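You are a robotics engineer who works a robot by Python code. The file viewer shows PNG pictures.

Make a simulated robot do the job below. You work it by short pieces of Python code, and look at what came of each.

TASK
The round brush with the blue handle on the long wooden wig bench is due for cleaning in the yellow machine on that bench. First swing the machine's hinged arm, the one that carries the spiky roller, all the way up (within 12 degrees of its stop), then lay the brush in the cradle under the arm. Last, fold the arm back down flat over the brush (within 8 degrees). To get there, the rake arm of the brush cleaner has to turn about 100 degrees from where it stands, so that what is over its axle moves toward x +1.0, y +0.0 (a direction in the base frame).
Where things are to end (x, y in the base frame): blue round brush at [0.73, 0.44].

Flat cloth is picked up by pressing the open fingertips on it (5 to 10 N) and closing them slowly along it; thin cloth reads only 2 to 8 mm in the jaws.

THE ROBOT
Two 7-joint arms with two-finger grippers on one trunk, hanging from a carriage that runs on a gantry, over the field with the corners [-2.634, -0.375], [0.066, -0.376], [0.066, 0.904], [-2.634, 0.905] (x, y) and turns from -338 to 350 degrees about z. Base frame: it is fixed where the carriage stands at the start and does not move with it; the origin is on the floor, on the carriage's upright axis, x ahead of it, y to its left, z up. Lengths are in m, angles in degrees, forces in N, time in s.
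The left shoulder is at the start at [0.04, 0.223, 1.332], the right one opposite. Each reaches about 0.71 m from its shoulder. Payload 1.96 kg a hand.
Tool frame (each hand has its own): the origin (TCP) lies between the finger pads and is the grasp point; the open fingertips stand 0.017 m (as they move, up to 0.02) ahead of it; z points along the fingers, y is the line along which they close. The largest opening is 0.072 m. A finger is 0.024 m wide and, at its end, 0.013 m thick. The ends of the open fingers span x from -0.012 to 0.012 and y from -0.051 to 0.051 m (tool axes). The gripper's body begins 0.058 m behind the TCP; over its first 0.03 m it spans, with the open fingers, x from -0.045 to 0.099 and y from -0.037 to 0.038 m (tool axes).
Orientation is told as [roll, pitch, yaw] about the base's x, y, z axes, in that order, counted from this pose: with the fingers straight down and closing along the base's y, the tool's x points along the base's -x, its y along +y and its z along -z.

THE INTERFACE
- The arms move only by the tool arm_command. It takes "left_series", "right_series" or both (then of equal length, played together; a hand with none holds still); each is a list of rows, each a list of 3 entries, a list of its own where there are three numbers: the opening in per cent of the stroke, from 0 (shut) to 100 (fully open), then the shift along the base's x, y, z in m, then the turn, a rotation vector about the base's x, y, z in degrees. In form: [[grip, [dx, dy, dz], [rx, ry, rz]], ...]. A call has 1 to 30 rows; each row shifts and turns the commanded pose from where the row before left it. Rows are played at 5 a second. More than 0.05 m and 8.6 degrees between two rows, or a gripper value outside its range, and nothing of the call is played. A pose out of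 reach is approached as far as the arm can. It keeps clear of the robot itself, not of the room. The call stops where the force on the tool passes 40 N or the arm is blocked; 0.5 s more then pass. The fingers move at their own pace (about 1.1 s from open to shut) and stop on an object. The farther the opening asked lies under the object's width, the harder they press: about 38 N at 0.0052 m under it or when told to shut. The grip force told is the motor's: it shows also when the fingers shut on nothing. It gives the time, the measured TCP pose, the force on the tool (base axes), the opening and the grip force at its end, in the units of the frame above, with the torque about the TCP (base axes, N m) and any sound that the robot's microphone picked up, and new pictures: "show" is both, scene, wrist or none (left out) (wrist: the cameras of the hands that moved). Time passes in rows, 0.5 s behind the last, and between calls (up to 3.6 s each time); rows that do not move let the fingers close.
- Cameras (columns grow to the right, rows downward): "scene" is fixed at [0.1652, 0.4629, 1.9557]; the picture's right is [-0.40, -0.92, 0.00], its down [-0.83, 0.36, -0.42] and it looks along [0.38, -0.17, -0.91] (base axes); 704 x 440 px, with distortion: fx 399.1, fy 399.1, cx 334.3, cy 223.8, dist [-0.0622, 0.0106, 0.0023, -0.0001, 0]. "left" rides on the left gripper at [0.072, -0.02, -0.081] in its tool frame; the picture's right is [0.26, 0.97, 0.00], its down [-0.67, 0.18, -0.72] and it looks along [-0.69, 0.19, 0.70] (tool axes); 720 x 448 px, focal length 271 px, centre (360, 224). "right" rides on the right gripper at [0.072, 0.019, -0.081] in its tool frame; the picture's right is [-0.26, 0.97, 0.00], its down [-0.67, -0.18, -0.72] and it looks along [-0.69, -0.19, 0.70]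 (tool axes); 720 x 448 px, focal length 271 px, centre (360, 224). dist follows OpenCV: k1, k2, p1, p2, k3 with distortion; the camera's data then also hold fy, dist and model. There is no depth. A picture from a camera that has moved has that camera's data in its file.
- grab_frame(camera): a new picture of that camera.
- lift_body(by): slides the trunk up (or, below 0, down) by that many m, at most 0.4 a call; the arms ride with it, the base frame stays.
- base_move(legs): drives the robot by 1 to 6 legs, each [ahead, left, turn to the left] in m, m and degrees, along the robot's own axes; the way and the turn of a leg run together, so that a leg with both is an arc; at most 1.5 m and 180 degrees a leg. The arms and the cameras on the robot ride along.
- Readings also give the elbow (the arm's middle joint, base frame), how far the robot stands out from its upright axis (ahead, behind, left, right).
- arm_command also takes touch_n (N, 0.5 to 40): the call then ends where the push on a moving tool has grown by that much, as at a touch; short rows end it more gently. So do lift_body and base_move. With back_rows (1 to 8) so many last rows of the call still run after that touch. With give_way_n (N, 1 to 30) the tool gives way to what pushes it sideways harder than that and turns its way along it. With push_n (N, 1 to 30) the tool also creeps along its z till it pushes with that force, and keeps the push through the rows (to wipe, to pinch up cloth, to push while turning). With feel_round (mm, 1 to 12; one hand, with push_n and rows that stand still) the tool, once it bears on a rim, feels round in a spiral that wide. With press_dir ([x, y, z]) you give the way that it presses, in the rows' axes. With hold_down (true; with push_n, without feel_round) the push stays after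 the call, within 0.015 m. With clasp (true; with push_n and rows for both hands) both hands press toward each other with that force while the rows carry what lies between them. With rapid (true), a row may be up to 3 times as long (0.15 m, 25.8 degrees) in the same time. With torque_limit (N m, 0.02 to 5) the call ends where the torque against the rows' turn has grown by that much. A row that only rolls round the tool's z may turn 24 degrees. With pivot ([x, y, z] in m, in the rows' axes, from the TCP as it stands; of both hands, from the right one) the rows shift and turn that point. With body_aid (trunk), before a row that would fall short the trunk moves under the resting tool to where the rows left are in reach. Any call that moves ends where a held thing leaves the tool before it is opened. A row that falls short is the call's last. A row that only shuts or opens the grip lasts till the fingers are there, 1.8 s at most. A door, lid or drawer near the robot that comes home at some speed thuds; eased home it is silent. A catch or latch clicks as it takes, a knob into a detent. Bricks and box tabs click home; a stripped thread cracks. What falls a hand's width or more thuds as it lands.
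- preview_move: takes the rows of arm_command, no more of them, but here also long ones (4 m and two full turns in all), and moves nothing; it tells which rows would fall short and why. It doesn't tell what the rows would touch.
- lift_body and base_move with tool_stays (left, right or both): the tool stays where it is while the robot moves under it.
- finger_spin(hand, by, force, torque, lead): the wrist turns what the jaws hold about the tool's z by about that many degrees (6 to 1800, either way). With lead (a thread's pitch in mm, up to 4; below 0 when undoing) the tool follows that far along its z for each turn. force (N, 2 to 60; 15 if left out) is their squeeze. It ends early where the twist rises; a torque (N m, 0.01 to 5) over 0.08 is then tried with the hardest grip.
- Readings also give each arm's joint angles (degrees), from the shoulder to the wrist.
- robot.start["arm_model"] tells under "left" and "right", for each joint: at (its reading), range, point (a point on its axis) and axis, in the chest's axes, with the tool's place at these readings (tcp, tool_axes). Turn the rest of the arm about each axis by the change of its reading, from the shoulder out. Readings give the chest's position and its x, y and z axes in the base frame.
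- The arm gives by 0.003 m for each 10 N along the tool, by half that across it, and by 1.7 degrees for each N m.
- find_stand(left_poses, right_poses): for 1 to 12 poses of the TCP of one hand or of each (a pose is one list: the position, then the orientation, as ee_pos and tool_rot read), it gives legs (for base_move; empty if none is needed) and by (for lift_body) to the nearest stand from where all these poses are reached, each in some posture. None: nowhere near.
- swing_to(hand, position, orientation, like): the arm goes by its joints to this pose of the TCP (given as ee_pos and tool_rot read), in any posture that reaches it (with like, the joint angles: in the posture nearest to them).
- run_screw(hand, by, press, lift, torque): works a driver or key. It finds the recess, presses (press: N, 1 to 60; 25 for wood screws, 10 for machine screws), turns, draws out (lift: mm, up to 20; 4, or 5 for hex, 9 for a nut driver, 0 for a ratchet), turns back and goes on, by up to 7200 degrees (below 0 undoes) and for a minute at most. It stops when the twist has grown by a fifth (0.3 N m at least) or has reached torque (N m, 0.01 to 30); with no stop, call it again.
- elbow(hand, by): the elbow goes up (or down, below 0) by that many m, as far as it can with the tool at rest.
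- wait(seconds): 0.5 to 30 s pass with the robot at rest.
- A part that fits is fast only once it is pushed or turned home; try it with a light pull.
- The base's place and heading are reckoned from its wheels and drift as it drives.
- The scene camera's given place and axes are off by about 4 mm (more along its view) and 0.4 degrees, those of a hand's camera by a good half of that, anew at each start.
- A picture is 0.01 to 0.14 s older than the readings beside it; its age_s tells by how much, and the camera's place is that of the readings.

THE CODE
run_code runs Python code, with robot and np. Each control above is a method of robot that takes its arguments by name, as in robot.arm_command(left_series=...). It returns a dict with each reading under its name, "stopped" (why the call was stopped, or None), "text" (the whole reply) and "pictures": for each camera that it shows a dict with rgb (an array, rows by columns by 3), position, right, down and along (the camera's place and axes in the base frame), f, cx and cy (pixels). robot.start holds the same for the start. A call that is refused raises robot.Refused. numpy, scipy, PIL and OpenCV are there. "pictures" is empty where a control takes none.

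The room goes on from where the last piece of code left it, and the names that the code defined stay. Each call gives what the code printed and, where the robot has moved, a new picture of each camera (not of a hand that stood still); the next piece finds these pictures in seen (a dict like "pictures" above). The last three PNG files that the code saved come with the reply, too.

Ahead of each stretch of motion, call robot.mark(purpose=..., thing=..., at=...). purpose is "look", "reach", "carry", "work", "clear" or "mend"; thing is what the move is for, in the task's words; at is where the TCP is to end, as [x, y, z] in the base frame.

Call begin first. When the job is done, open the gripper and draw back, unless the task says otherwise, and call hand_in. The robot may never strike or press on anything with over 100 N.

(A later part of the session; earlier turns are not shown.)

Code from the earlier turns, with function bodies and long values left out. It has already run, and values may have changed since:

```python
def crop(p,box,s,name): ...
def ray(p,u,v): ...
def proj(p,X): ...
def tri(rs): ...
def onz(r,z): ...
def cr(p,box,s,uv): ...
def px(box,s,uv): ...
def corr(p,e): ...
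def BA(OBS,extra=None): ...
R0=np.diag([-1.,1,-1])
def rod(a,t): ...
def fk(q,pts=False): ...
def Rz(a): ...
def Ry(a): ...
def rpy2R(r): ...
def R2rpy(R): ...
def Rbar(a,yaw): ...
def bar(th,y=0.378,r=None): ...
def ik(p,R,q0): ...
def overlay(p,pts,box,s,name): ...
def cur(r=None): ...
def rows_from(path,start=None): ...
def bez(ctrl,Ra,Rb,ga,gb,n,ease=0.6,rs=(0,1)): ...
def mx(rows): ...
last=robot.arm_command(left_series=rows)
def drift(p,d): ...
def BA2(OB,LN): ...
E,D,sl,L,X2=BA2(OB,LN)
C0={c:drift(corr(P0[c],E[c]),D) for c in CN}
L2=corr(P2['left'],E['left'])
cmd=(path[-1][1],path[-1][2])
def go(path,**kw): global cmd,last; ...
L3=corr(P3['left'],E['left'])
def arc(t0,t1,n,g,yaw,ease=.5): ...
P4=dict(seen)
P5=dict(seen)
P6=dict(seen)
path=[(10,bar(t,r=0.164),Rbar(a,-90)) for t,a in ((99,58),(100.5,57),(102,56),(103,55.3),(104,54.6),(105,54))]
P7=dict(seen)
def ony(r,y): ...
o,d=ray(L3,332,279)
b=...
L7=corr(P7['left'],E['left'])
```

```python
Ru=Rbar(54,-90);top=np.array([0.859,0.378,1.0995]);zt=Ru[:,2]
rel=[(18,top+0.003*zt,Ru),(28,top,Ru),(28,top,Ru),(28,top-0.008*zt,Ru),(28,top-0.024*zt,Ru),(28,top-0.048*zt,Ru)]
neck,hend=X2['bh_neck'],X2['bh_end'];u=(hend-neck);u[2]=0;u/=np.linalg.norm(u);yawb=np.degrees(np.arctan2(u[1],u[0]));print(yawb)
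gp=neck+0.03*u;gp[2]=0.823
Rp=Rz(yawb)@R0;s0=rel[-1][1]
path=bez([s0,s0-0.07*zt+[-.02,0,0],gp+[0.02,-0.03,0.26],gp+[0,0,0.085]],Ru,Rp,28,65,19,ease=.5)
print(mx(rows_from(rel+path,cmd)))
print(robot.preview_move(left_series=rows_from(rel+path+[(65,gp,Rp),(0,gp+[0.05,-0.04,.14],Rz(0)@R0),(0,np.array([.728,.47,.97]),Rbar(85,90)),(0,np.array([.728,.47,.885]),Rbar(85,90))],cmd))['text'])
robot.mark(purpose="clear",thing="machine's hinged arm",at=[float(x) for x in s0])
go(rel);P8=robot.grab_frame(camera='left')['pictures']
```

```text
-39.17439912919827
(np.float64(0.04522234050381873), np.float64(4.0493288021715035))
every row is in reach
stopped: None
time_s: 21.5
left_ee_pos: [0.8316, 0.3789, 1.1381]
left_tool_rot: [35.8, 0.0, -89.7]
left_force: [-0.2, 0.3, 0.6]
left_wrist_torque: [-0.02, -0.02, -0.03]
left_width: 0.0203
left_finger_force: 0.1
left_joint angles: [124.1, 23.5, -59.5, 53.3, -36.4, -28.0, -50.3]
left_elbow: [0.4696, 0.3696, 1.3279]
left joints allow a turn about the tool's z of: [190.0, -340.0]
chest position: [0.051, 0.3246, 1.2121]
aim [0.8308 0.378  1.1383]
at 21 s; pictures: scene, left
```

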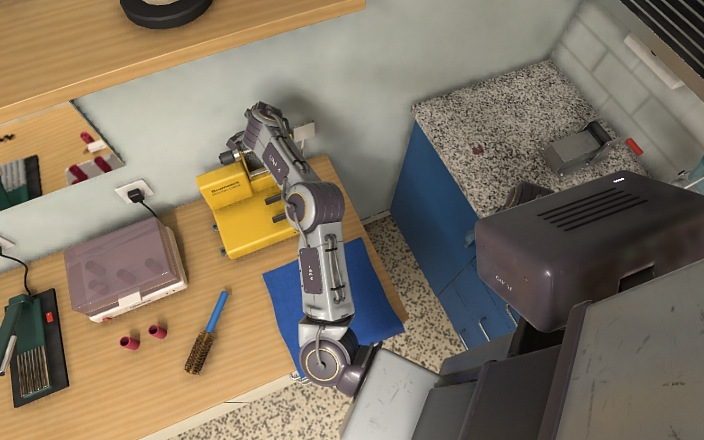

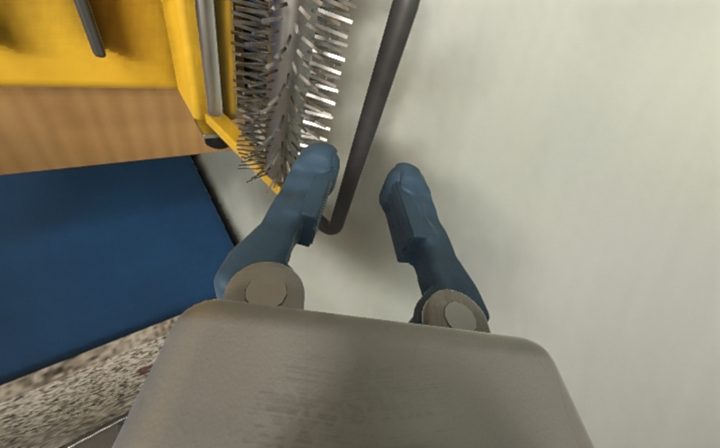

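```python
P8=dict(seen)
robot.mark(purpose="reach",thing="blue round brush",at=[float(x) for x in gp])
go(path);
```

```text
stopped: None
time_s: 25.7
left_ee_pos: [0.4942, 0.6942, 0.9063]
left_tool_rot: [-0.2, 0.0, -38.9]
left_force: [0.2, -0.7, -1.0]
left_wrist_torque: [0.01, -0.01, 0.03]
left_width: 0.0462
left_finger_force: 0.0
left_joint angles: [139.7, 60.1, -87.0, 99.2, -39.5, -15.5, -65.2]
left_elbow: [0.4747, 0.5417, 1.2919]
left joints allow a turn about the tool's z of: [120.0, -250.0]
chest position: [0.051, 0.3245, 1.2123]
aim [0.493  0.6941 0.908 ]
at 26 s; pictures: scene, left
```

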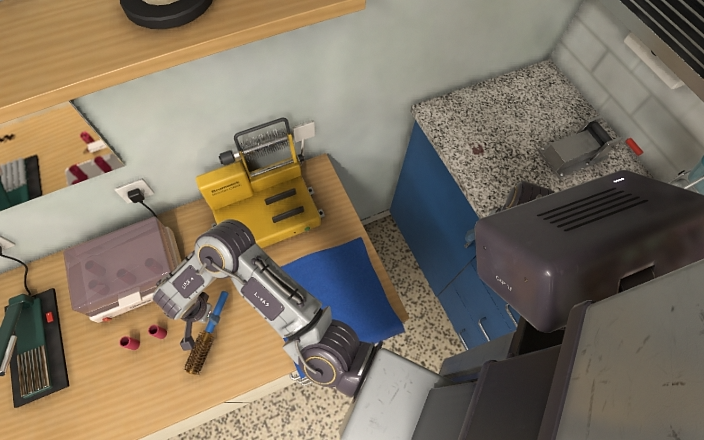

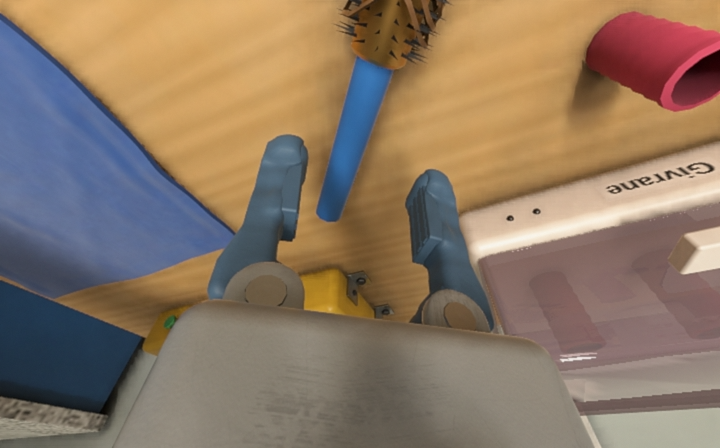

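```python
P9=dict(seen);L9=corr(P9['left'],E['left']);S9=drift(corr(P9['scene'],E['scene']),D)
overlay(L9,[neck,hend,gp,X2['green']],(280,0,480,240),4,'a.png')
crop(P9['scene'],(200,105,340,260),7,'b.png')
crop(P4['left'],(0,0,260,130),4,'c.png')
```

```text
at 26 s; pictures: a.png, b.png, c.png
```

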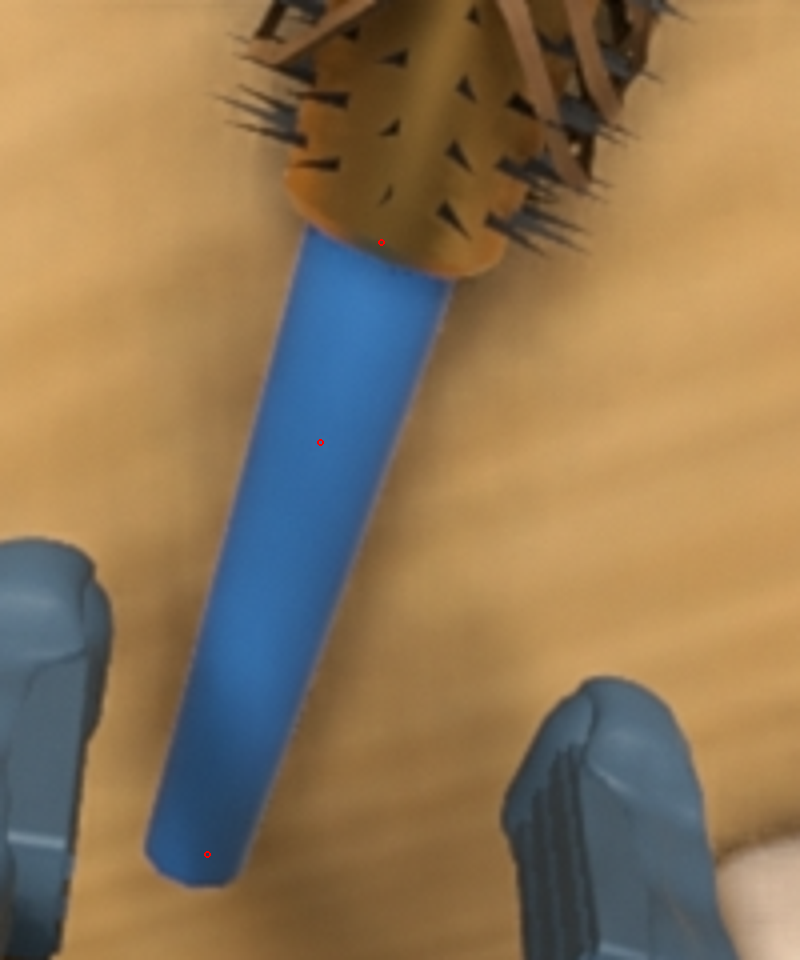

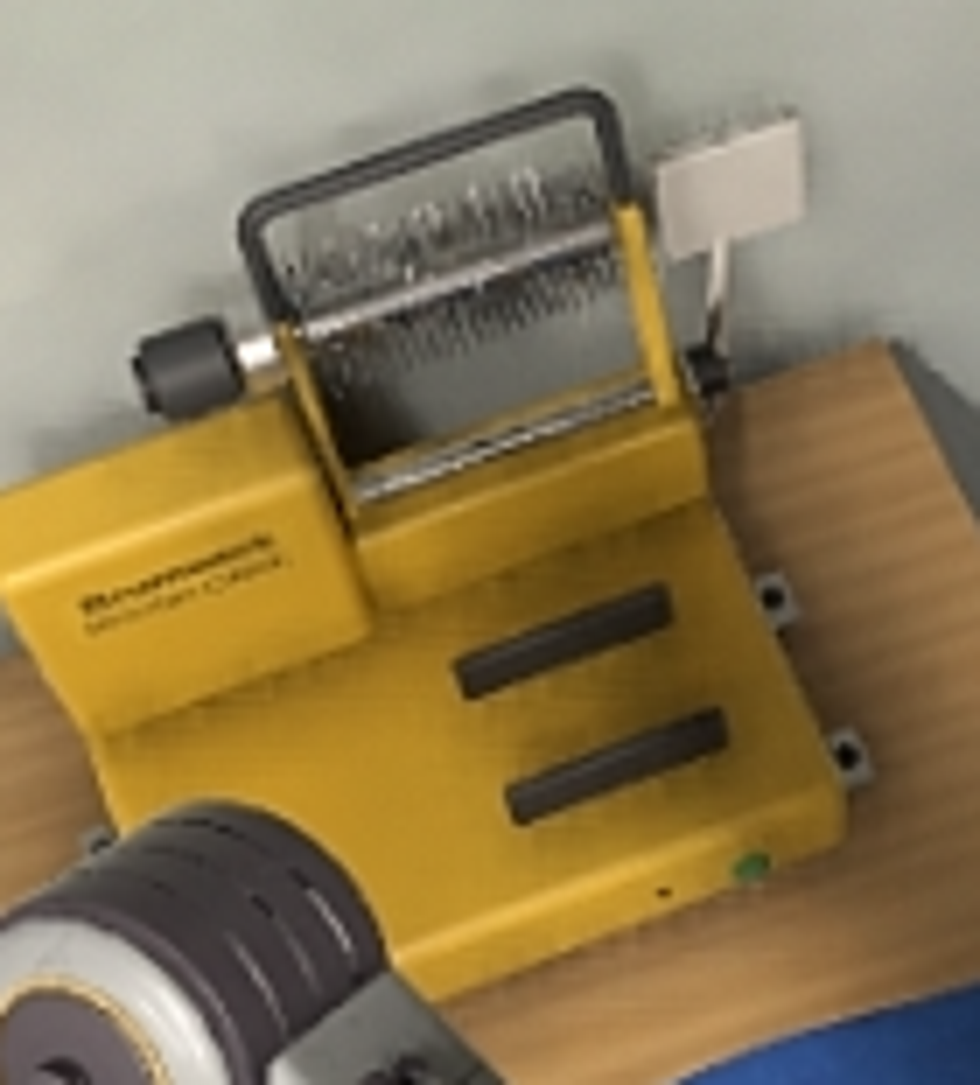

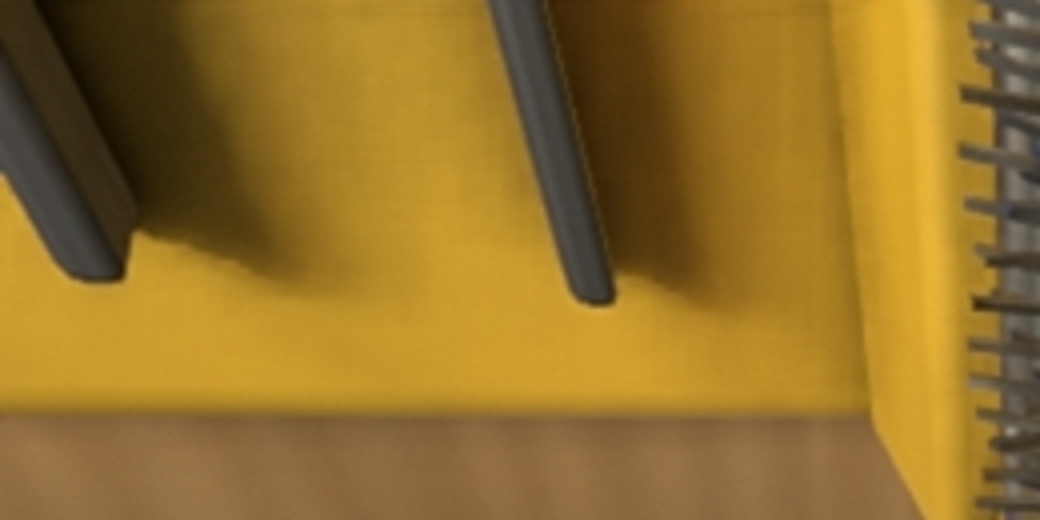

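```python
L4=corr(P4['left'],E['left'])
sc=lambda uv:cr(S9,(200,105),7,uv)
print('front top R',tri([cr(L4,(0,0),4,(92,275)),cr(L2,(160,0),4,(612,540)),sc((718,712))]))
print('back top R',tri([cr(L4,(0,0),4,(595,298)),cr(L2,(160,0),4,(755,447)),cr(L3,(280,100),6,(392,275)),cr(L7,(0,0),3,(106,225)),sc((660,587))]))
print('back bot R',tri([cr(L2,(160,0),4,(650,400)),cr(L3,(280,100),6,(197,183)),sc((674,622))]))
print('tops L',onz(sc((506,792)),.885),onz(sc((455,665)),.885))
nk=tri([cr(L9,(280,0),4,(392,222)),cr(C0['scene'],(160,275),8,(392,456)),cr(C0['left'],(430,105),8,(492,366))]);print('neck',nk)
he=tri([cr(L9,(280,0),4,(193,862)),cr(C0['scene'],(160,275),8,(522,138)),cr(C0['left'],(430,105),8,(96,560))]);print('end',he)
print('tip',X2['b_tip'],onz(cr(C0['scene'],(160,275),8,(258,782)),.828))
for a,b in(((303,240),(449,290)),((147,845),(240,880)),((287,180),(497,265)),((215,95),(590,240))):
    print(np.linalg.norm(onz(cr(L9,(280,0),4,a),.828)-onz(cr(L9,(280,0),4,b),.828)))
print('screws',tri([ray(L9,360.5,280.5),cr(C0['scene'],(180,130),6,(260,727))]),tri([ray(L9,385,311.5),cr(C0['scene'],(180,130),6,(208,581))]))
print('bar up', ony(sc((420,150)),.38), onz(sc((420,150)),1.0995))
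```

```text
front top R (array([0.6976, 0.3369, 0.8905]), [np.float64(0.3), np.float64(0.2), np.float64(0.4)])
back top R (array([0.7642, 0.3371, 0.8898]), [np.float64(0.9), np.float64(1.1), np.float64(1.1), np.float64(1.9), np.float64(1.2)])
back bot R (array([0.7625, 0.3356, 0.8608]), [np.float64(0.1), np.float64(0.4), np.float64(0.5)])
tops L [0.7009 0.4332 0.885 ] [0.7672 0.433  0.885 ]
neck (array([0.4689, 0.7146, 0.8279]), [np.float64(0.7), np.float64(1.7), np.float64(1.1)])
end (array([0.56  , 0.6366, 0.8286]), [np.float64(0.6), np.float64(1.0), np.float64(0.5)])
tip [0.3838 0.7845 0.8349] [0.3839 0.7865 0.828 ]
0.020503574193006385
0.02094019751922411
0.029307499917988773
0.05041660852686357
screws (array([0.6942, 0.6073, 0.8064]), [np.float64(0.8), np.float64(0.8)]) (array([0.7834, 0.6079, 0.8074]), [np.float64(1.6), np.float64(1.6)])
bar up [0.8485 0.38   1.1166] [0.8623 0.3783 1.0995]
at 26 s; pictures: none, as the robot has not moved
```

```python
neck,hend=nk[0],he[0];u=hend-neck;u[2]=0;u/=np.linalg.norm(u);yawb=np.degrees(np.arctan2(u[1],u[0]));Rp=Rz(yawb)@R0
gp=neck+0.028*u;gp[2]=0.829
robot.mark(purpose="reach",thing="blue round brush",at=[float(x) for x in gp])
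path=bez([cmd[0],gp+[0,0,.04],gp],cmd[1],Rp,65,60,6)+[(0,gp,Rp)]*2
go(path);
```

```text
stopped: None
time_s: 28.6
left_ee_pos: [0.4916, 0.6952, 0.8271]
left_tool_rot: [-0.1, 0.1, -40.2]
left_force: [0.7, 0.3, 0.1]
left_mean force: [0.2, 0.45, -0.37]
left_wrist_torque: [-0.01, 0.01, -0.01]
left_width: 0.0155
left_finger_force: 38.3
left_joint angles: [136.3, 73.8, -72.5, 89.6, -27.3, -12.1, -69.2]
left_elbow: [0.4689, 0.5761, 1.2415]
left joints allow a turn about the tool's z of: [110.0, -250.0]
chest position: [0.0509, 0.3245, 1.2123]
aim [0.4902 0.6964 0.829 ]
at 29 s; pictures: scene, left
```

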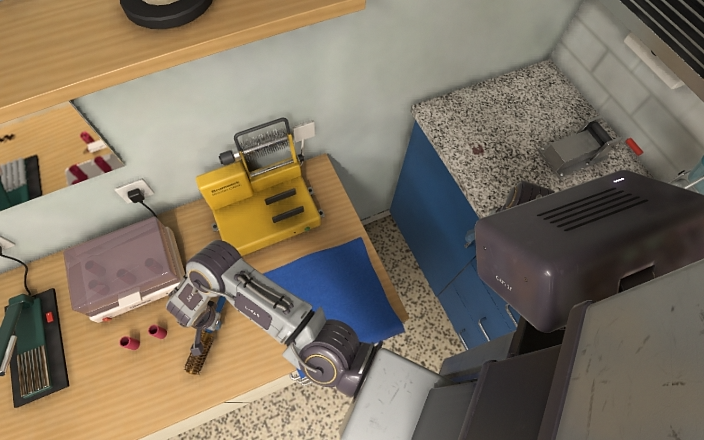

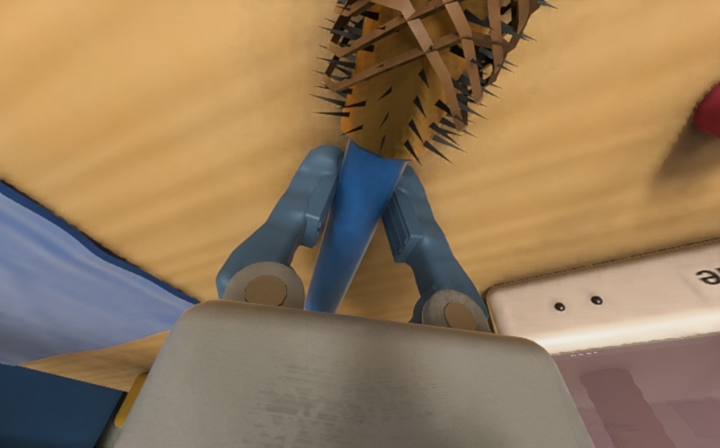

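```python
P10=dict(seen);pg,Rgr=cur()
Rc=Rbar(85,90);place=np.array([0.7305,0.468,0.885])
robot.mark(purpose="carry",thing="blue round brush",at=[float(x) for x in place])
path=bez([gp,gp+[0,0,.22],place+[-0.03,0.03,.2],place+[0,0,.055]],Rp,Rc,0,0,25,ease=.35,rs=(0.06,0.93))
print(mx(rows_from(path,cmd)))
pv=robot.preview_move(left_series=rows_from(path+[(0,place,Rc)],cmd))['text'];print(pv)
if pv.startswith('every'): go(path)
```

```text
(np.float64(0.022668743786063157), np.float64(7.054693213072639))
every row is in reach
stopped: None
time_s: 34.2
left_ee_pos: [0.7326, 0.4686, 0.9388]
left_tool_rot: [-5.3, -0.1, 90.4]
left_force: [-0.2, -0.1, -0.9]
left_wrist_torque: [0.05, 0.0, -0.01]
left_width: 0.0155
left_finger_force: 37.4
left_joint angles: [123.5, 49.1, -24.0, 64.9, 2.8, -41.0, 84.6]
left_elbow: [0.4982, 0.4563, 1.2789]
left joints allow a turn about the tool's z of: [340.0, -140.0]
chest position: [0.0509, 0.3245, 1.2122]
aim [0.7305 0.468  0.94  ]
at 34 s; pictures: scene, left
```

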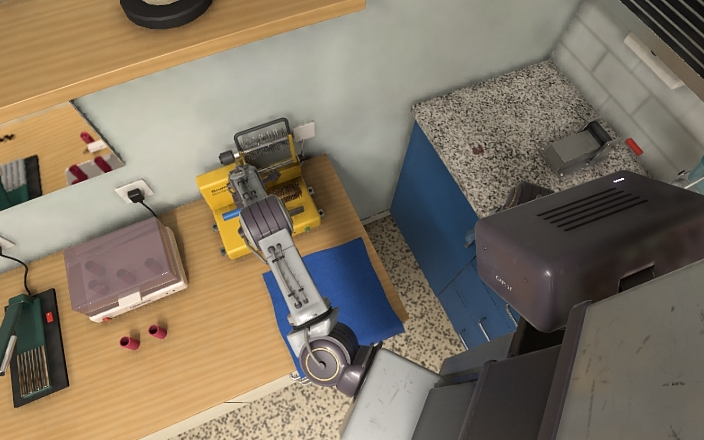

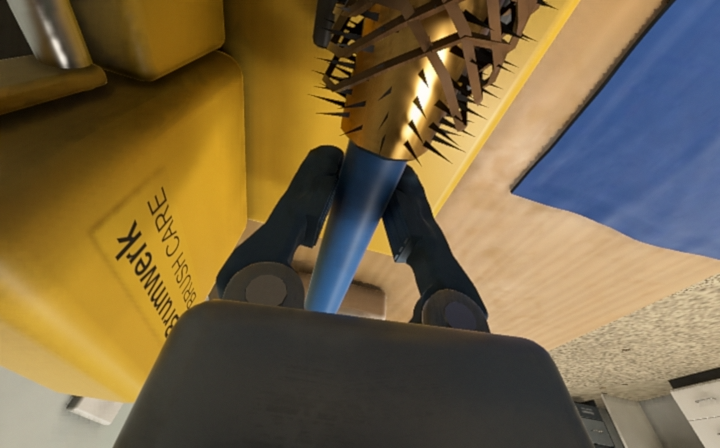

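```python
P11=dict(seen);L11=corr(P11['left'],E['left']);S11=drift(corr(P11['scene'],E['scene']),D)
p,R=cur()
inh=lambda Xw:p+R@Rgr.T@(Xw-pg)
bp=[inh(neck+u*s) for s in(-.111,-.05,-.02,0,.06,.12)];print(np.array(bp))
rails=[[x,y,.89] for x in(.6976,.7645) for y in(.336,.40,.42,.434)]+[[.7625,.434,.861]]
overlay(L11,bp+rails,(260,0,560,320),3,'a.png')
overlay(S11,bp+rails,(200,140,340,260),7,'b.png')
```

```text
[[0.7327 0.3278 0.939 ]
 [0.7326 0.3888 0.9392]
 [0.7326 0.4188 0.9394]
 [0.7326 0.4388 0.9394]
 [0.7325 0.4988 0.9397]
 [0.7325 0.5588 0.9399]]
at 34 s; pictures: a.png, b.png
```

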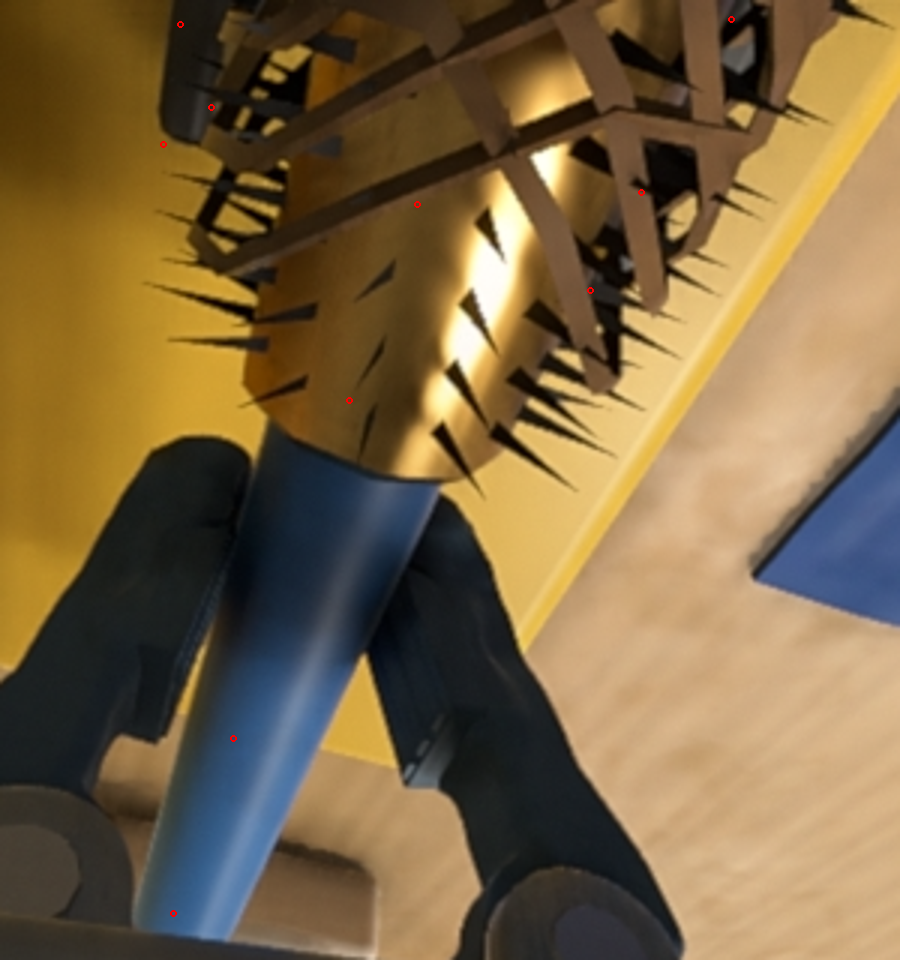

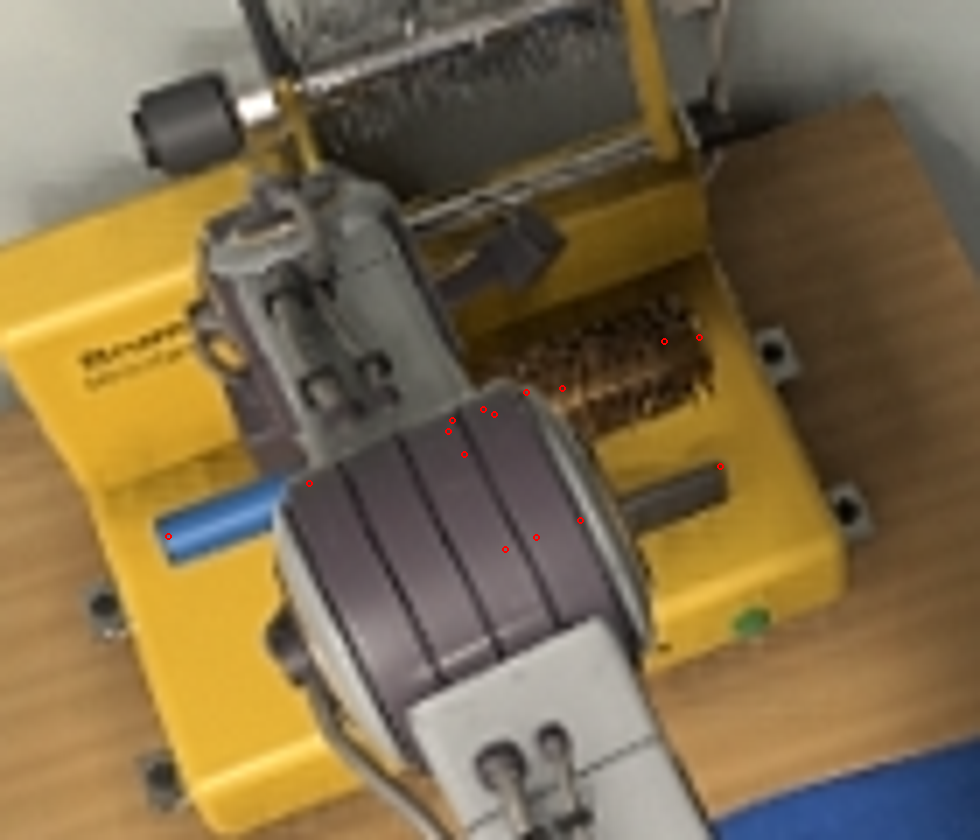

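```python
place=np.array([0.7298,0.468,0.885])
robot.mark(purpose="carry",thing="blue round brush",at=[float(x) for x in place])
go([(0,place+[0,0,h],Rc) for h in(.04,.025,.013,.008,.005,.003,.001,-.001,-.003)],touch_n=3);
```

```text
stopped: stopped in row 8 (left hand): the force on the tool changed by as much as was asked; the commanded pose now lies on the row's line, as far along as the tool got
time_s: 37.3
left_ee_pos: [0.7316, 0.4687, 0.8888]
left_tool_rot: [-5.1, 0.2, 90.3]
left_force: [-0.5, -1.0, 0.0]
left_wrist_torque: [-0.01, 0.04, -0.01]
left_width: 0.0155
left_finger_force: 38.2
left_joint angles: [109.9, 52.0, -15.0, 58.5, 0.5, -38.5, 86.0]
left_elbow: [0.5047, 0.4566, 1.2358]
left joints allow a turn about the tool's z of: [330.0, -160.0]
chest position: [0.051, 0.3245, 1.2121]
stopped in row 8 (left hand): the force on the tool changed by as much as was asked; the commanded pose now lies on the row's line, as far along as the tool got
aim [0.7298 0.468  0.882 ]
at 37 s; pictures: scene, left
```

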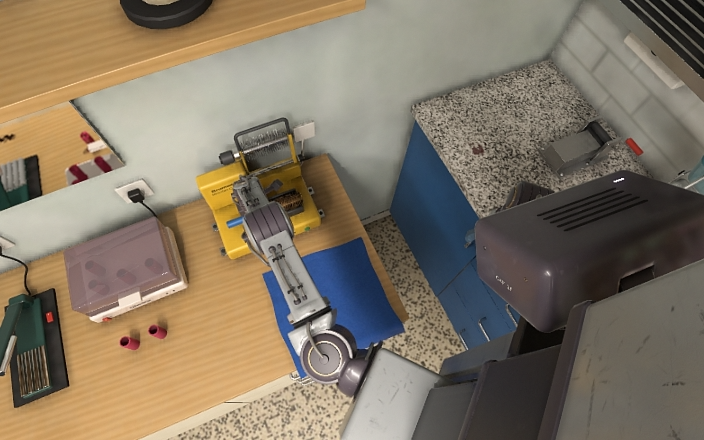

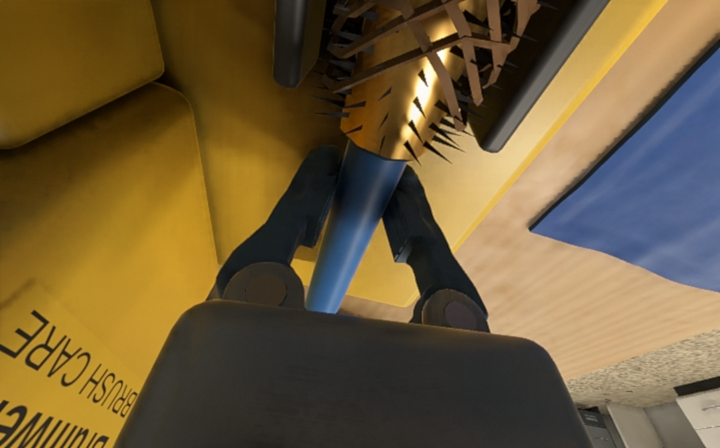

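```python
P12=dict(seen);p,R=cur()
p1=p+[0,0,-.0015]
rel=[(0,p1,R),(52,p1,R),(52,p1+[0,0,.006],R),(52,p1+[0,0,.022],R),(52,p1+[0,0,.045],R)]
Rv=Rbar(54,90);top=np.array([0.859,0.380,1.1005]);pre=top-0.055*Rv[:,2];s0=rel[-1][1]
path=bez([s0,s0+[0,0,.12],pre-0.09*Rv[:,2]+[-.02,0,-.02],pre],R,Rv,52,32,14,ease=.2)
print(mx(rows_from(rel+path,cmd)))
print(min(np.hypot(*(q+Rr@[0,y,.02]-[.846,0,1.038])[[0,2]]) for g,q,Rr in path for y in(-.035,.035)))
HX,HZ,RB=0.829,0.9395,0.164
pv=robot.preview_move(left_series=rows_from(rel[-1:]+path+[(30,top,Rv)]+[(10,bar(t,.38),Rbar(25+.29*t,90)) for t in range(90,-1,-10)],cmd))['text'];print(pv)
if pv.startswith('every'):
    robot.mark(purpose="clear",thing="blue round brush",at=[float(x) for x in s0])
    go(rel)
    if last['stopped'] is None:
        robot.mark(purpose="reach",thing="handle of the machine's hinged arm",at=[float(x) for x in top])
        go(path)
```

```text
(np.float64(0.027661518434773925), np.float64(2.423472658015956))
0.06677549512720682
every row is in reach
stopped: None
time_s: 39.1
left_ee_pos: [0.7305, 0.4699, 0.9317]
left_tool_rot: [-5.2, 0.2, 90.3]
left_force: [0.0, -0.1, 0.6]
left_wrist_torque: [0.02, 0.0, 0.01]
left_width: 0.0378
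left_finger_force: 0.0
left_joint angles: [122.7, 50.0, -22.7, 64.8, 3.4, -40.2, 83.8]
left_elbow: [0.5011, 0.4582, 1.2767]
left joints allow a turn about the tool's z of: [340.0, -140.0]
chest position: [0.0509, 0.3245, 1.2121]
aim [0.7316 0.4687 0.9323]
stopped: None
time_s: 42.5
left_ee_pos: [0.8267, 0.3804, 1.1445]
left_tool_rot: [-36.1, -0.2, 90.0]
left_force: [0.6, 0.2, -0.2]
left_wrist_torque: [0.02, -0.03, -0.02]
left_width: 0.0246
left_finger_force: 0.1
left_joint angles: [139.6, 32.5, -25.6, 61.5, 11.5, -32.0, 88.3]
left_elbow: [0.4664, 0.4151, 1.3609]
left joints allow a turn about the tool's z of: [360.0, -150.0]
chest position: [0.0509, 0.3245, 1.2122]
aim [0.8267 0.38   1.145 ]
at 42 s; pictures: scene, left
```

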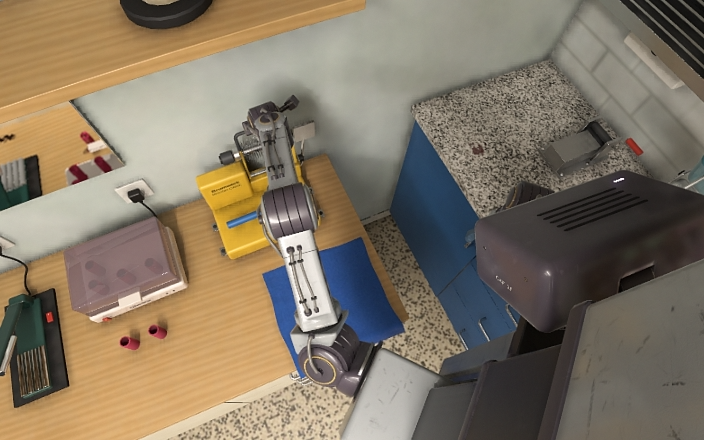

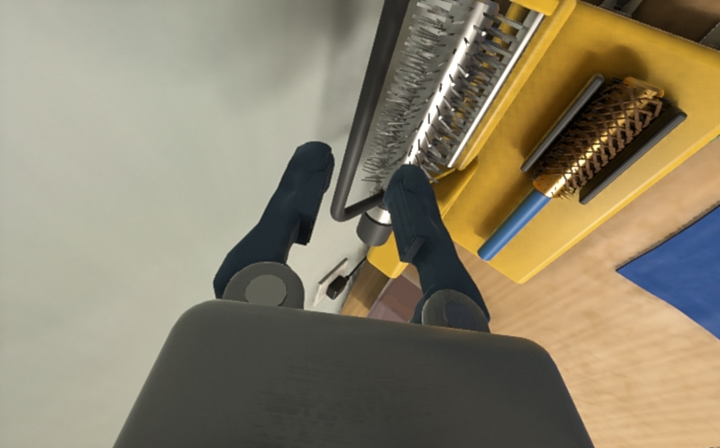

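```python
P13=dict(seen);L13=corr(P13['left'],E['left']);L8=corr(P8['left'],E['left'])
def linefit(rs):
    A=[];b=[]
    for o,d in rs:
        n=np.array([d[2],-d[0]]);n/=np.linalg.norm(n);A.append(n);b.append(n@o[[0,2]])
    x=np.linalg.lstsq(np.array(A),np.array(b),rcond=None)[0];return x,np.array(A)@x-b
print(linefit([ray(L13,371,100),ray(L8,376,100),ray(L7,386,100),sc((420,150))]))
print(ony(ray(L13,338,214),.444))
a=onz(ray(L13,484,255),.885);b=onz(ray(L13,645,88),.885);print(a,b,(a+b)/2)
overlay(L13,[[.859,y,1.1005] for y in np.arange(.32,.45,.02)]+[[.829,y,.9395] for y in np.arange(.32,.45,.02)]+[[.73,y,.885] for y in(.328,.44,.559)],(290,0,700,290),3,'a.png')
```

```text
(array([0.8579, 1.1011]), array([-0.001 ,  0.0001, -0.0016,  0.0024]))
[0.8579 0.444  1.0985]
[0.7293 0.5622 0.885 ] [0.7312 0.3308 0.885 ] [0.7303 0.4465 0.885 ]
at 42 s; pictures: a.png
```

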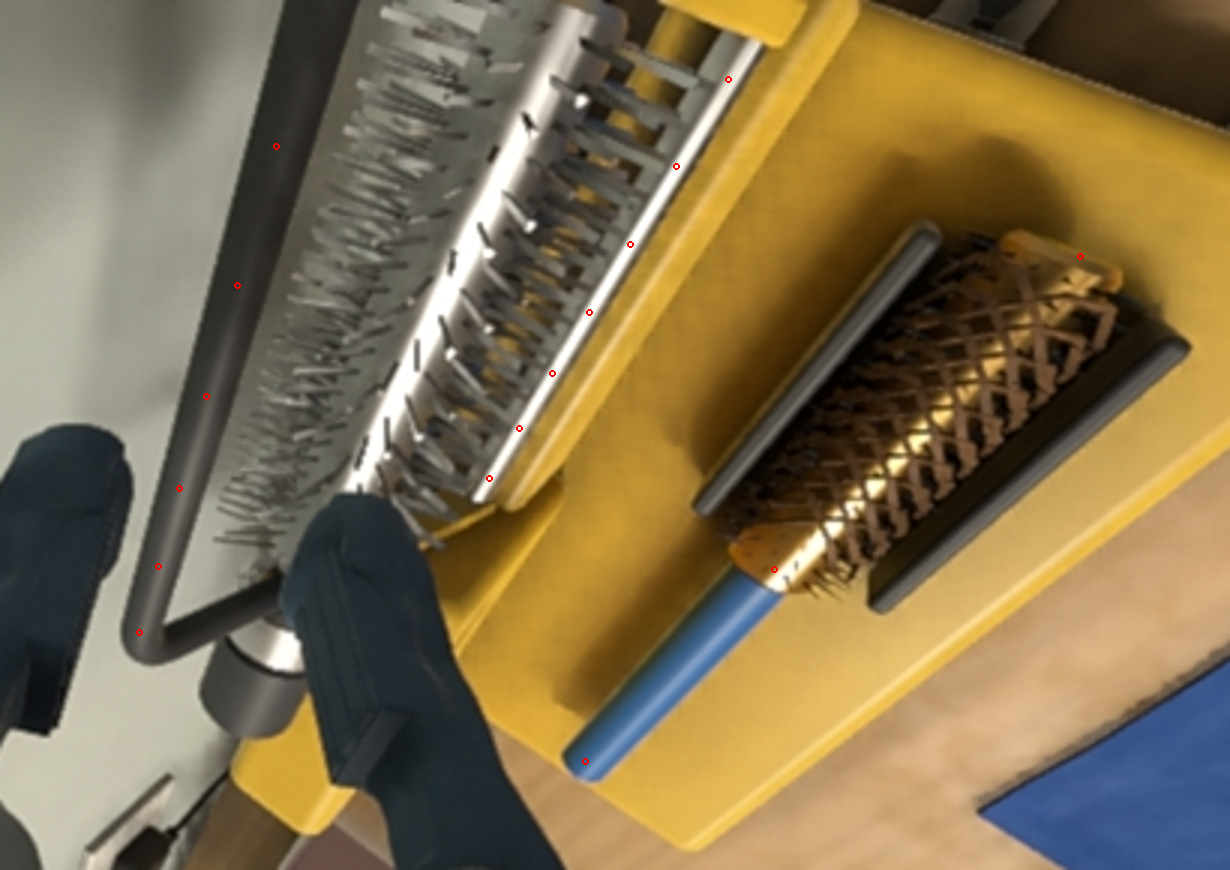

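```python
HX,HZ,RB=0.8285,0.9385,0.1635
top=bar(100.3,.38);Rcl=lambda t:Rbar(25+.29*t,90)
robot.mark(purpose="reach",thing="handle of the machine's hinged arm",at=[float(x) for x in top])
go(bez([cmd[0],top],Rv,Rv,32,32,5)+[(10,top,Rv)])
if last['stopped'] is None and np.linalg.norm(last['left_force'])<5:
    robot.mark(purpose="work",thing="machine's hinged arm",at=[float(x) for x in bar(0,.38)])
    n=24;path=[]
    for i in range(1,n+1):
        s=i/n;s=.4*s+.6*s*s*(3-2*s);t=100.3+(4-100.3)*s;path.append((10,bar(t,.38),Rcl(t)))
    go(path)
    if last['stopped'] is None and np.linalg.norm(last['left_force'])<6:
        go([(10,bar(t,.38),Rcl(t)) for t in(2.5,1.2,0,-.8,-1.5)],touch_n=4)
```

```text
stopped: None
time_s: 44.6
left_ee_pos: [0.8571, 0.382, 1.0989]
left_tool_rot: [-36.1, -0.2, 90.0]
left_force: [-0.9, 0.2, -0.8]
left_wrist_torque: [0.01, 0.01, 0.03]
left_width: 0.0071
left_finger_force: 0.3
left_joint angles: [124.7, 37.6, -20.0, 46.5, 8.3, -34.1, 90.0]
left_elbow: [0.4923, 0.4094, 1.3064]
left joints allow a turn about the tool's z of: [330.0, -130.0]
chest position: [0.051, 0.3245, 1.2122]
aim [0.8577 0.38   1.0994]
stopped: None
time_s: 50.0
left_ee_pos: [0.6641, 0.381, 0.9501]
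left_tool_rot: [-64.1, -0.1, 90.1]
left_force: [0.9, -0.4, -2.0]
left_wrist_torque: [-0.02, 0.01, 0.0]
left_width: 0.0075
left_finger_force: 0.5
left_joint angles: [118.1, 35.9, -5.6, 115.2, 41.3, 62.2, 124.0]
left_elbow: [0.4939, 0.3857, 1.2866]
left joints allow a turn about the tool's z of: [360.0, -240.0]
chest position: [0.051, 0.3245, 1.212]
aim [0.6654 0.38   0.9499]
stopped: stopped in row 4 (left hand): the force on the tool changed by as much as was asked; the commanded pose now lies on the row's line, as far along as the tool got
time_s: 51.4
left_ee_pos: [0.6654, 0.3807, 0.9412]
left_tool_rot: [-65.2, -0.2, 90.0]
left_force: [2.6, -0.5, 1.2]
left_wrist_torque: [0.0, -0.01, 0.04]
left_width: 0.0075
left_finger_force: 1.0
left_joint angles: [115.1, 37.6, -2.6, 113.3, 44.1, 64.1, 124.9]
left_elbow: [0.4969, 0.391, 1.273]
left joints allow a turn about the tool's z of: [360.0, -150.0]
chest position: [0.0514, 0.3244, 1.2119]
stopped in row 4 (left hand): the force on the tool changed by as much as was asked; the commanded pose now lies on the row's line, as far along as the tool got
aim [0.6651 0.38   0.9342]
at 51 s; pictures: scene, left
```

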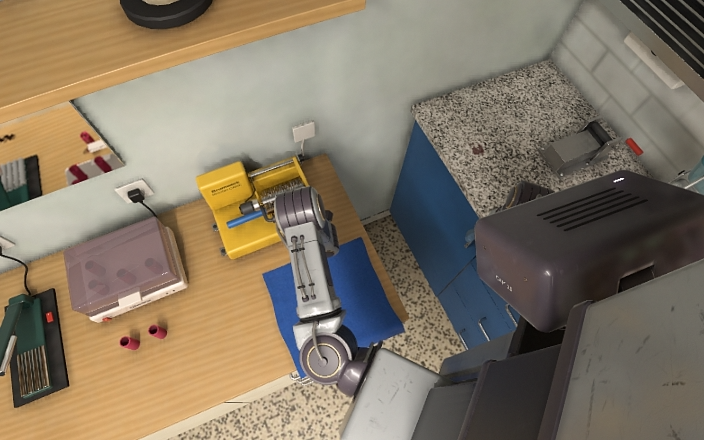

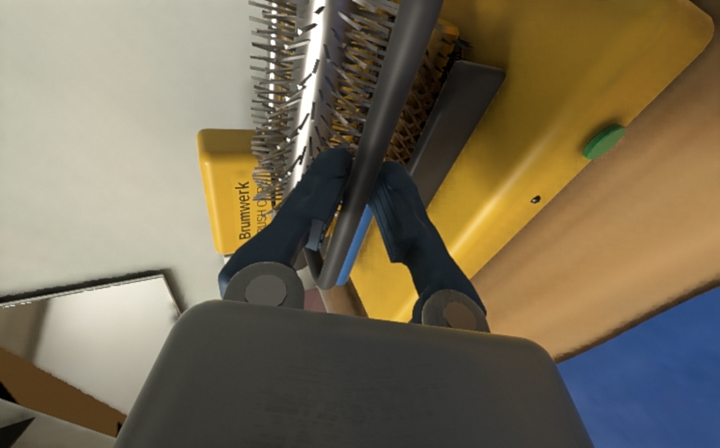

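```python
P14=dict(seen);L14=corr(P14['left'],E['left'])
b=ony(ray(L14,326.5,281),.444);print(b,np.degrees(np.arctan2(b[2]-.939,.829-b[0])))
overlay(L14,[[.664,y,.939] for y in np.arange(.324,.45,.02)]+[X2['green'],X2['led']],(240,0,640,310),3,'a.png')
```

```text
[0.6675 0.444  0.9436] 1.6157330202034144
at 51 s; pictures: a.png
```

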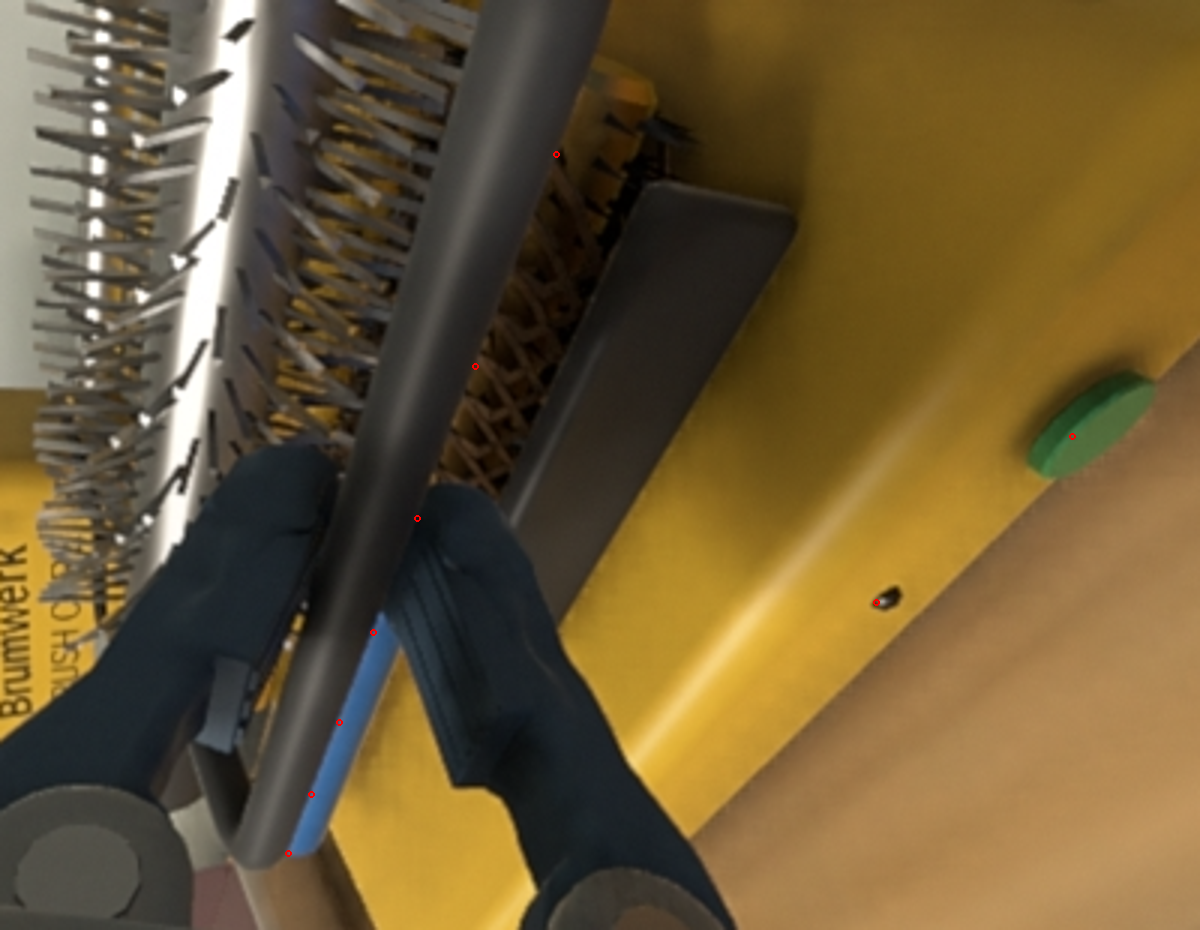

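```python
p,R=cur();p=p+[0,0,.002];z=R[:,2];end=np.array([0.535,0.38,1.04])
robot.mark(purpose="clear",thing="machine's hinged arm",at=[float(x) for x in end])
path=[(45,p,R),(45,p,R)]+[(45,p-d*z,R) for d in(.005,.017,.034)]+bez([p-.034*z,p-.09*z,end],R,Rbar(42,90),45,100,7,ease=.3)
pv=robot.preview_move(left_series=rows_from(path,cmd))['text'];print(pv)
if pv.startswith('every'): go(path)
```

```text
left hand would fall short: row 10, 11, 12 (row 10: joint 4, 5 at its end (1 is at the shoulder); short by 0.01 m and 1.0 degrees; the last pose is in reach with the trunk moved by 0.1 m; with body_aid the robot looks for a place from which the rows are in reach)
at 51 s; pictures: scene
```

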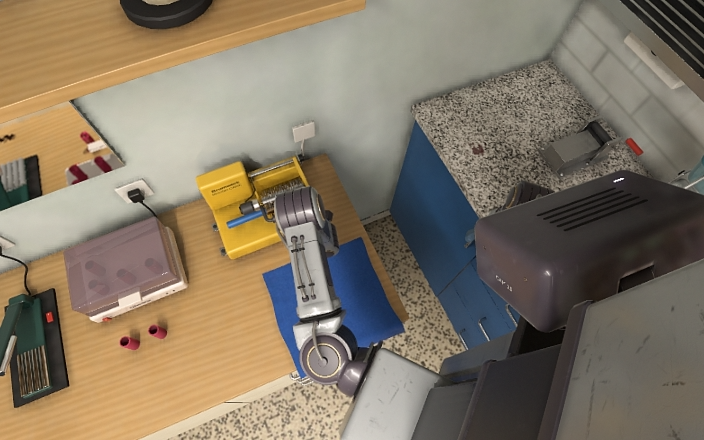

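```python
end=np.array([0.555,0.38,1.04])
path=[(45,p,R),(45,p,R)]+[(45,p-d*z,R) for d in(.005,.017,.034)]+bez([p-.034*z,p-.085*z,end],R,Rbar(62,90),45,100,8,ease=.3)
pv=robot.preview_move(left_series=rows_from(path,cmd))['text'];print(pv)
if pv.startswith('every'):
    robot.mark(purpose="clear",thing="machine's hinged arm",at=[float(x) for x in end])
    go(path)
```

```text
every row is in reach
stopped: None
time_s: 54.5
left_ee_pos: [0.5525, 0.3794, 1.0397]
left_tool_rot: [-28.0, 0.2, 90.4]
left_force: [0.2, -0.7, -0.5]
left_wrist_torque: [0.02, 0.03, 0.0]
left_width: 0.0715
left_finger_force: 0.1
left_joint angles: [169.6, 26.6, -21.9, 140.3, 28.0, 9.3, 104.6]
left_elbow: [0.3852, 0.4668, 1.4324]
left joints allow a turn about the tool's z of: [280.0, -60.0]
chest position: [0.051, 0.3246, 1.2119]
aim [0.555 0.38  1.04 ]
at 54 s; pictures: scene, left
```

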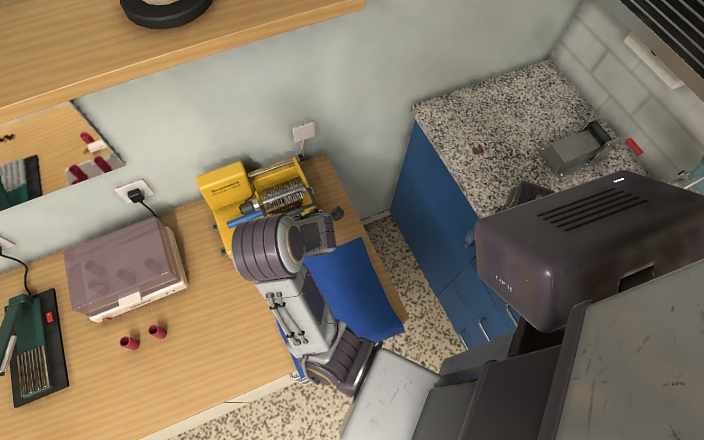

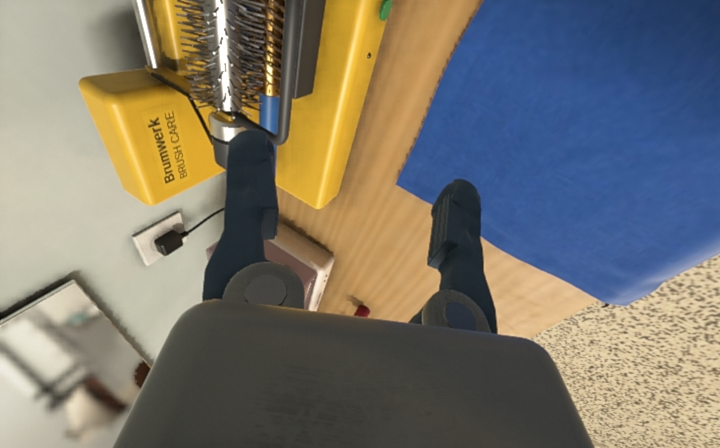

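```python
P15=dict(seen);L15=corr(P15['left'],E['left']);S15=drift(corr(P15['scene'],E['scene']),D)
b=ony(ray(L15,281.5,138),.444);print(b,np.degrees(np.arctan2(b[2]-.939,.829-b[0])))
pts=[[.664,y,.939] for y in np.arange(.324,.45,.02)]+[[.73,y,.885] for y in(.33,.441,.561)]
overlay(L15,pts,(120,0,400,220),4,'a.png')
overlay(S15,pts,(180,130,350,280),6,'b.png')
```

```text
[0.668  0.444  0.9427] 1.3053580374780194
at 54 s; pictures: a.png, b.png
```

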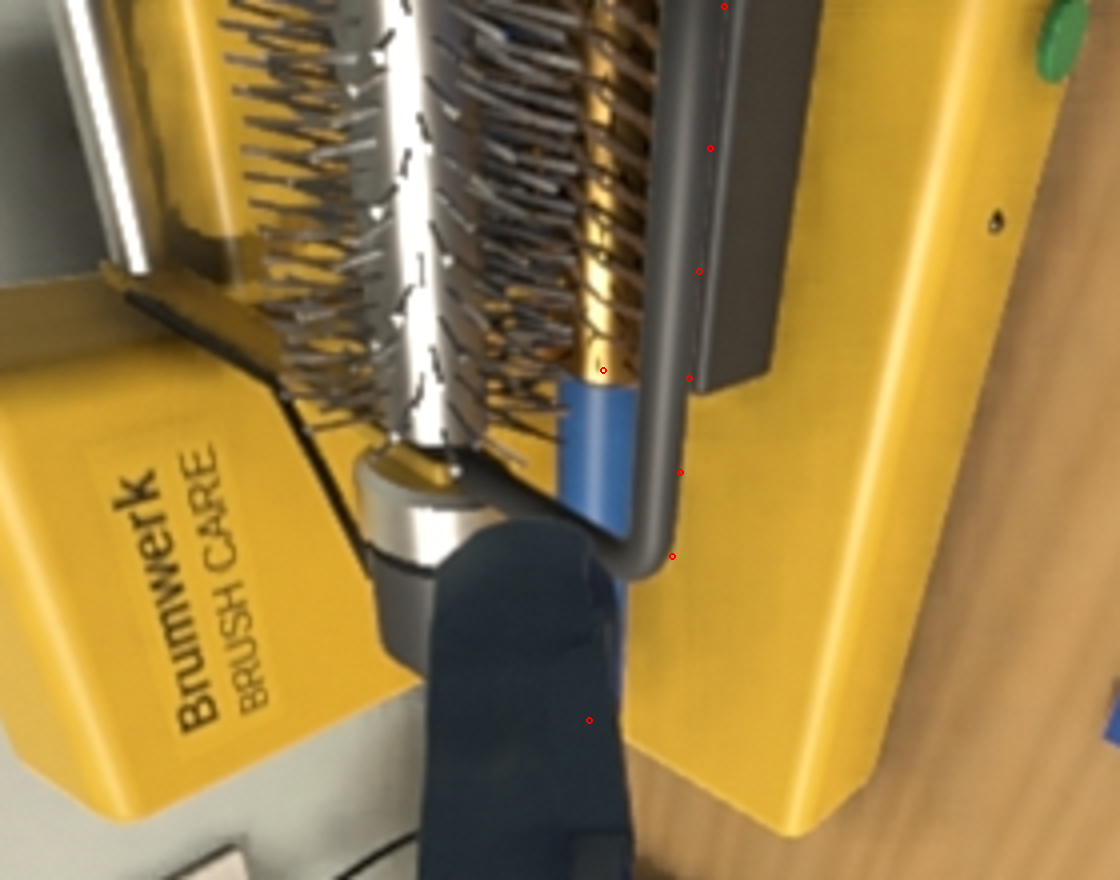

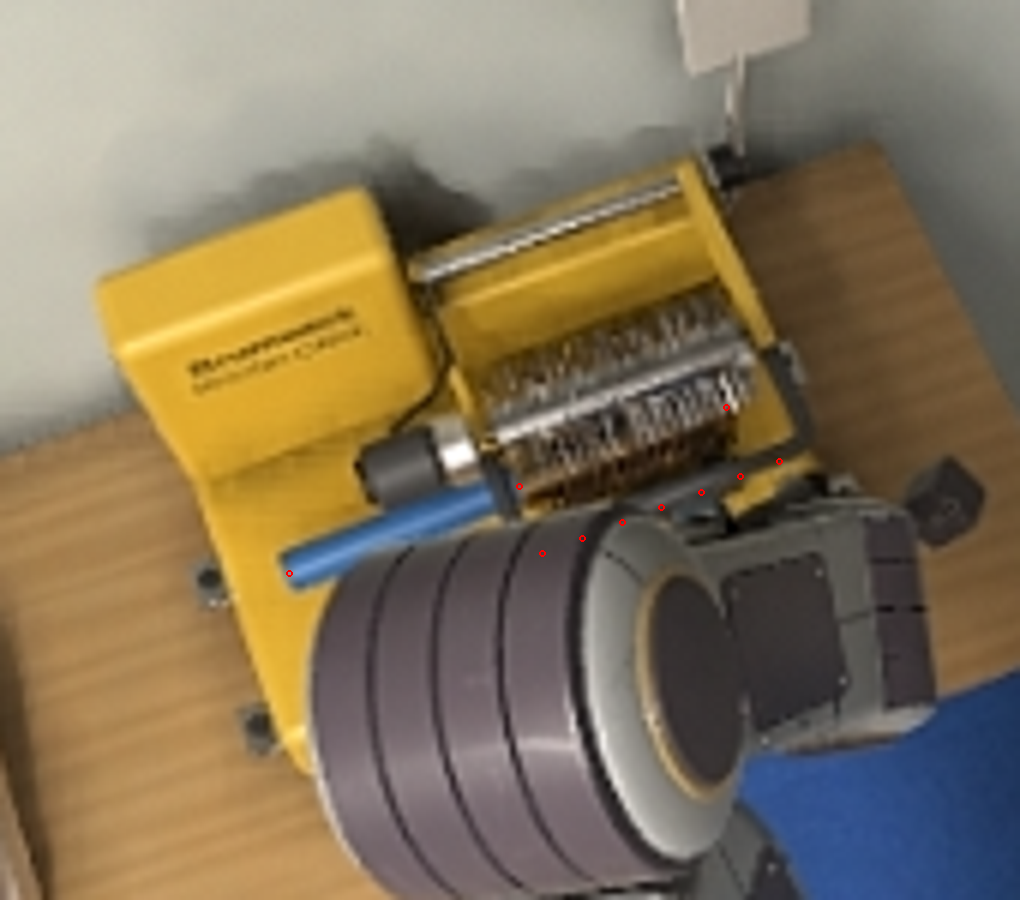

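Request:
hand_in()

```text
Handed in.
```

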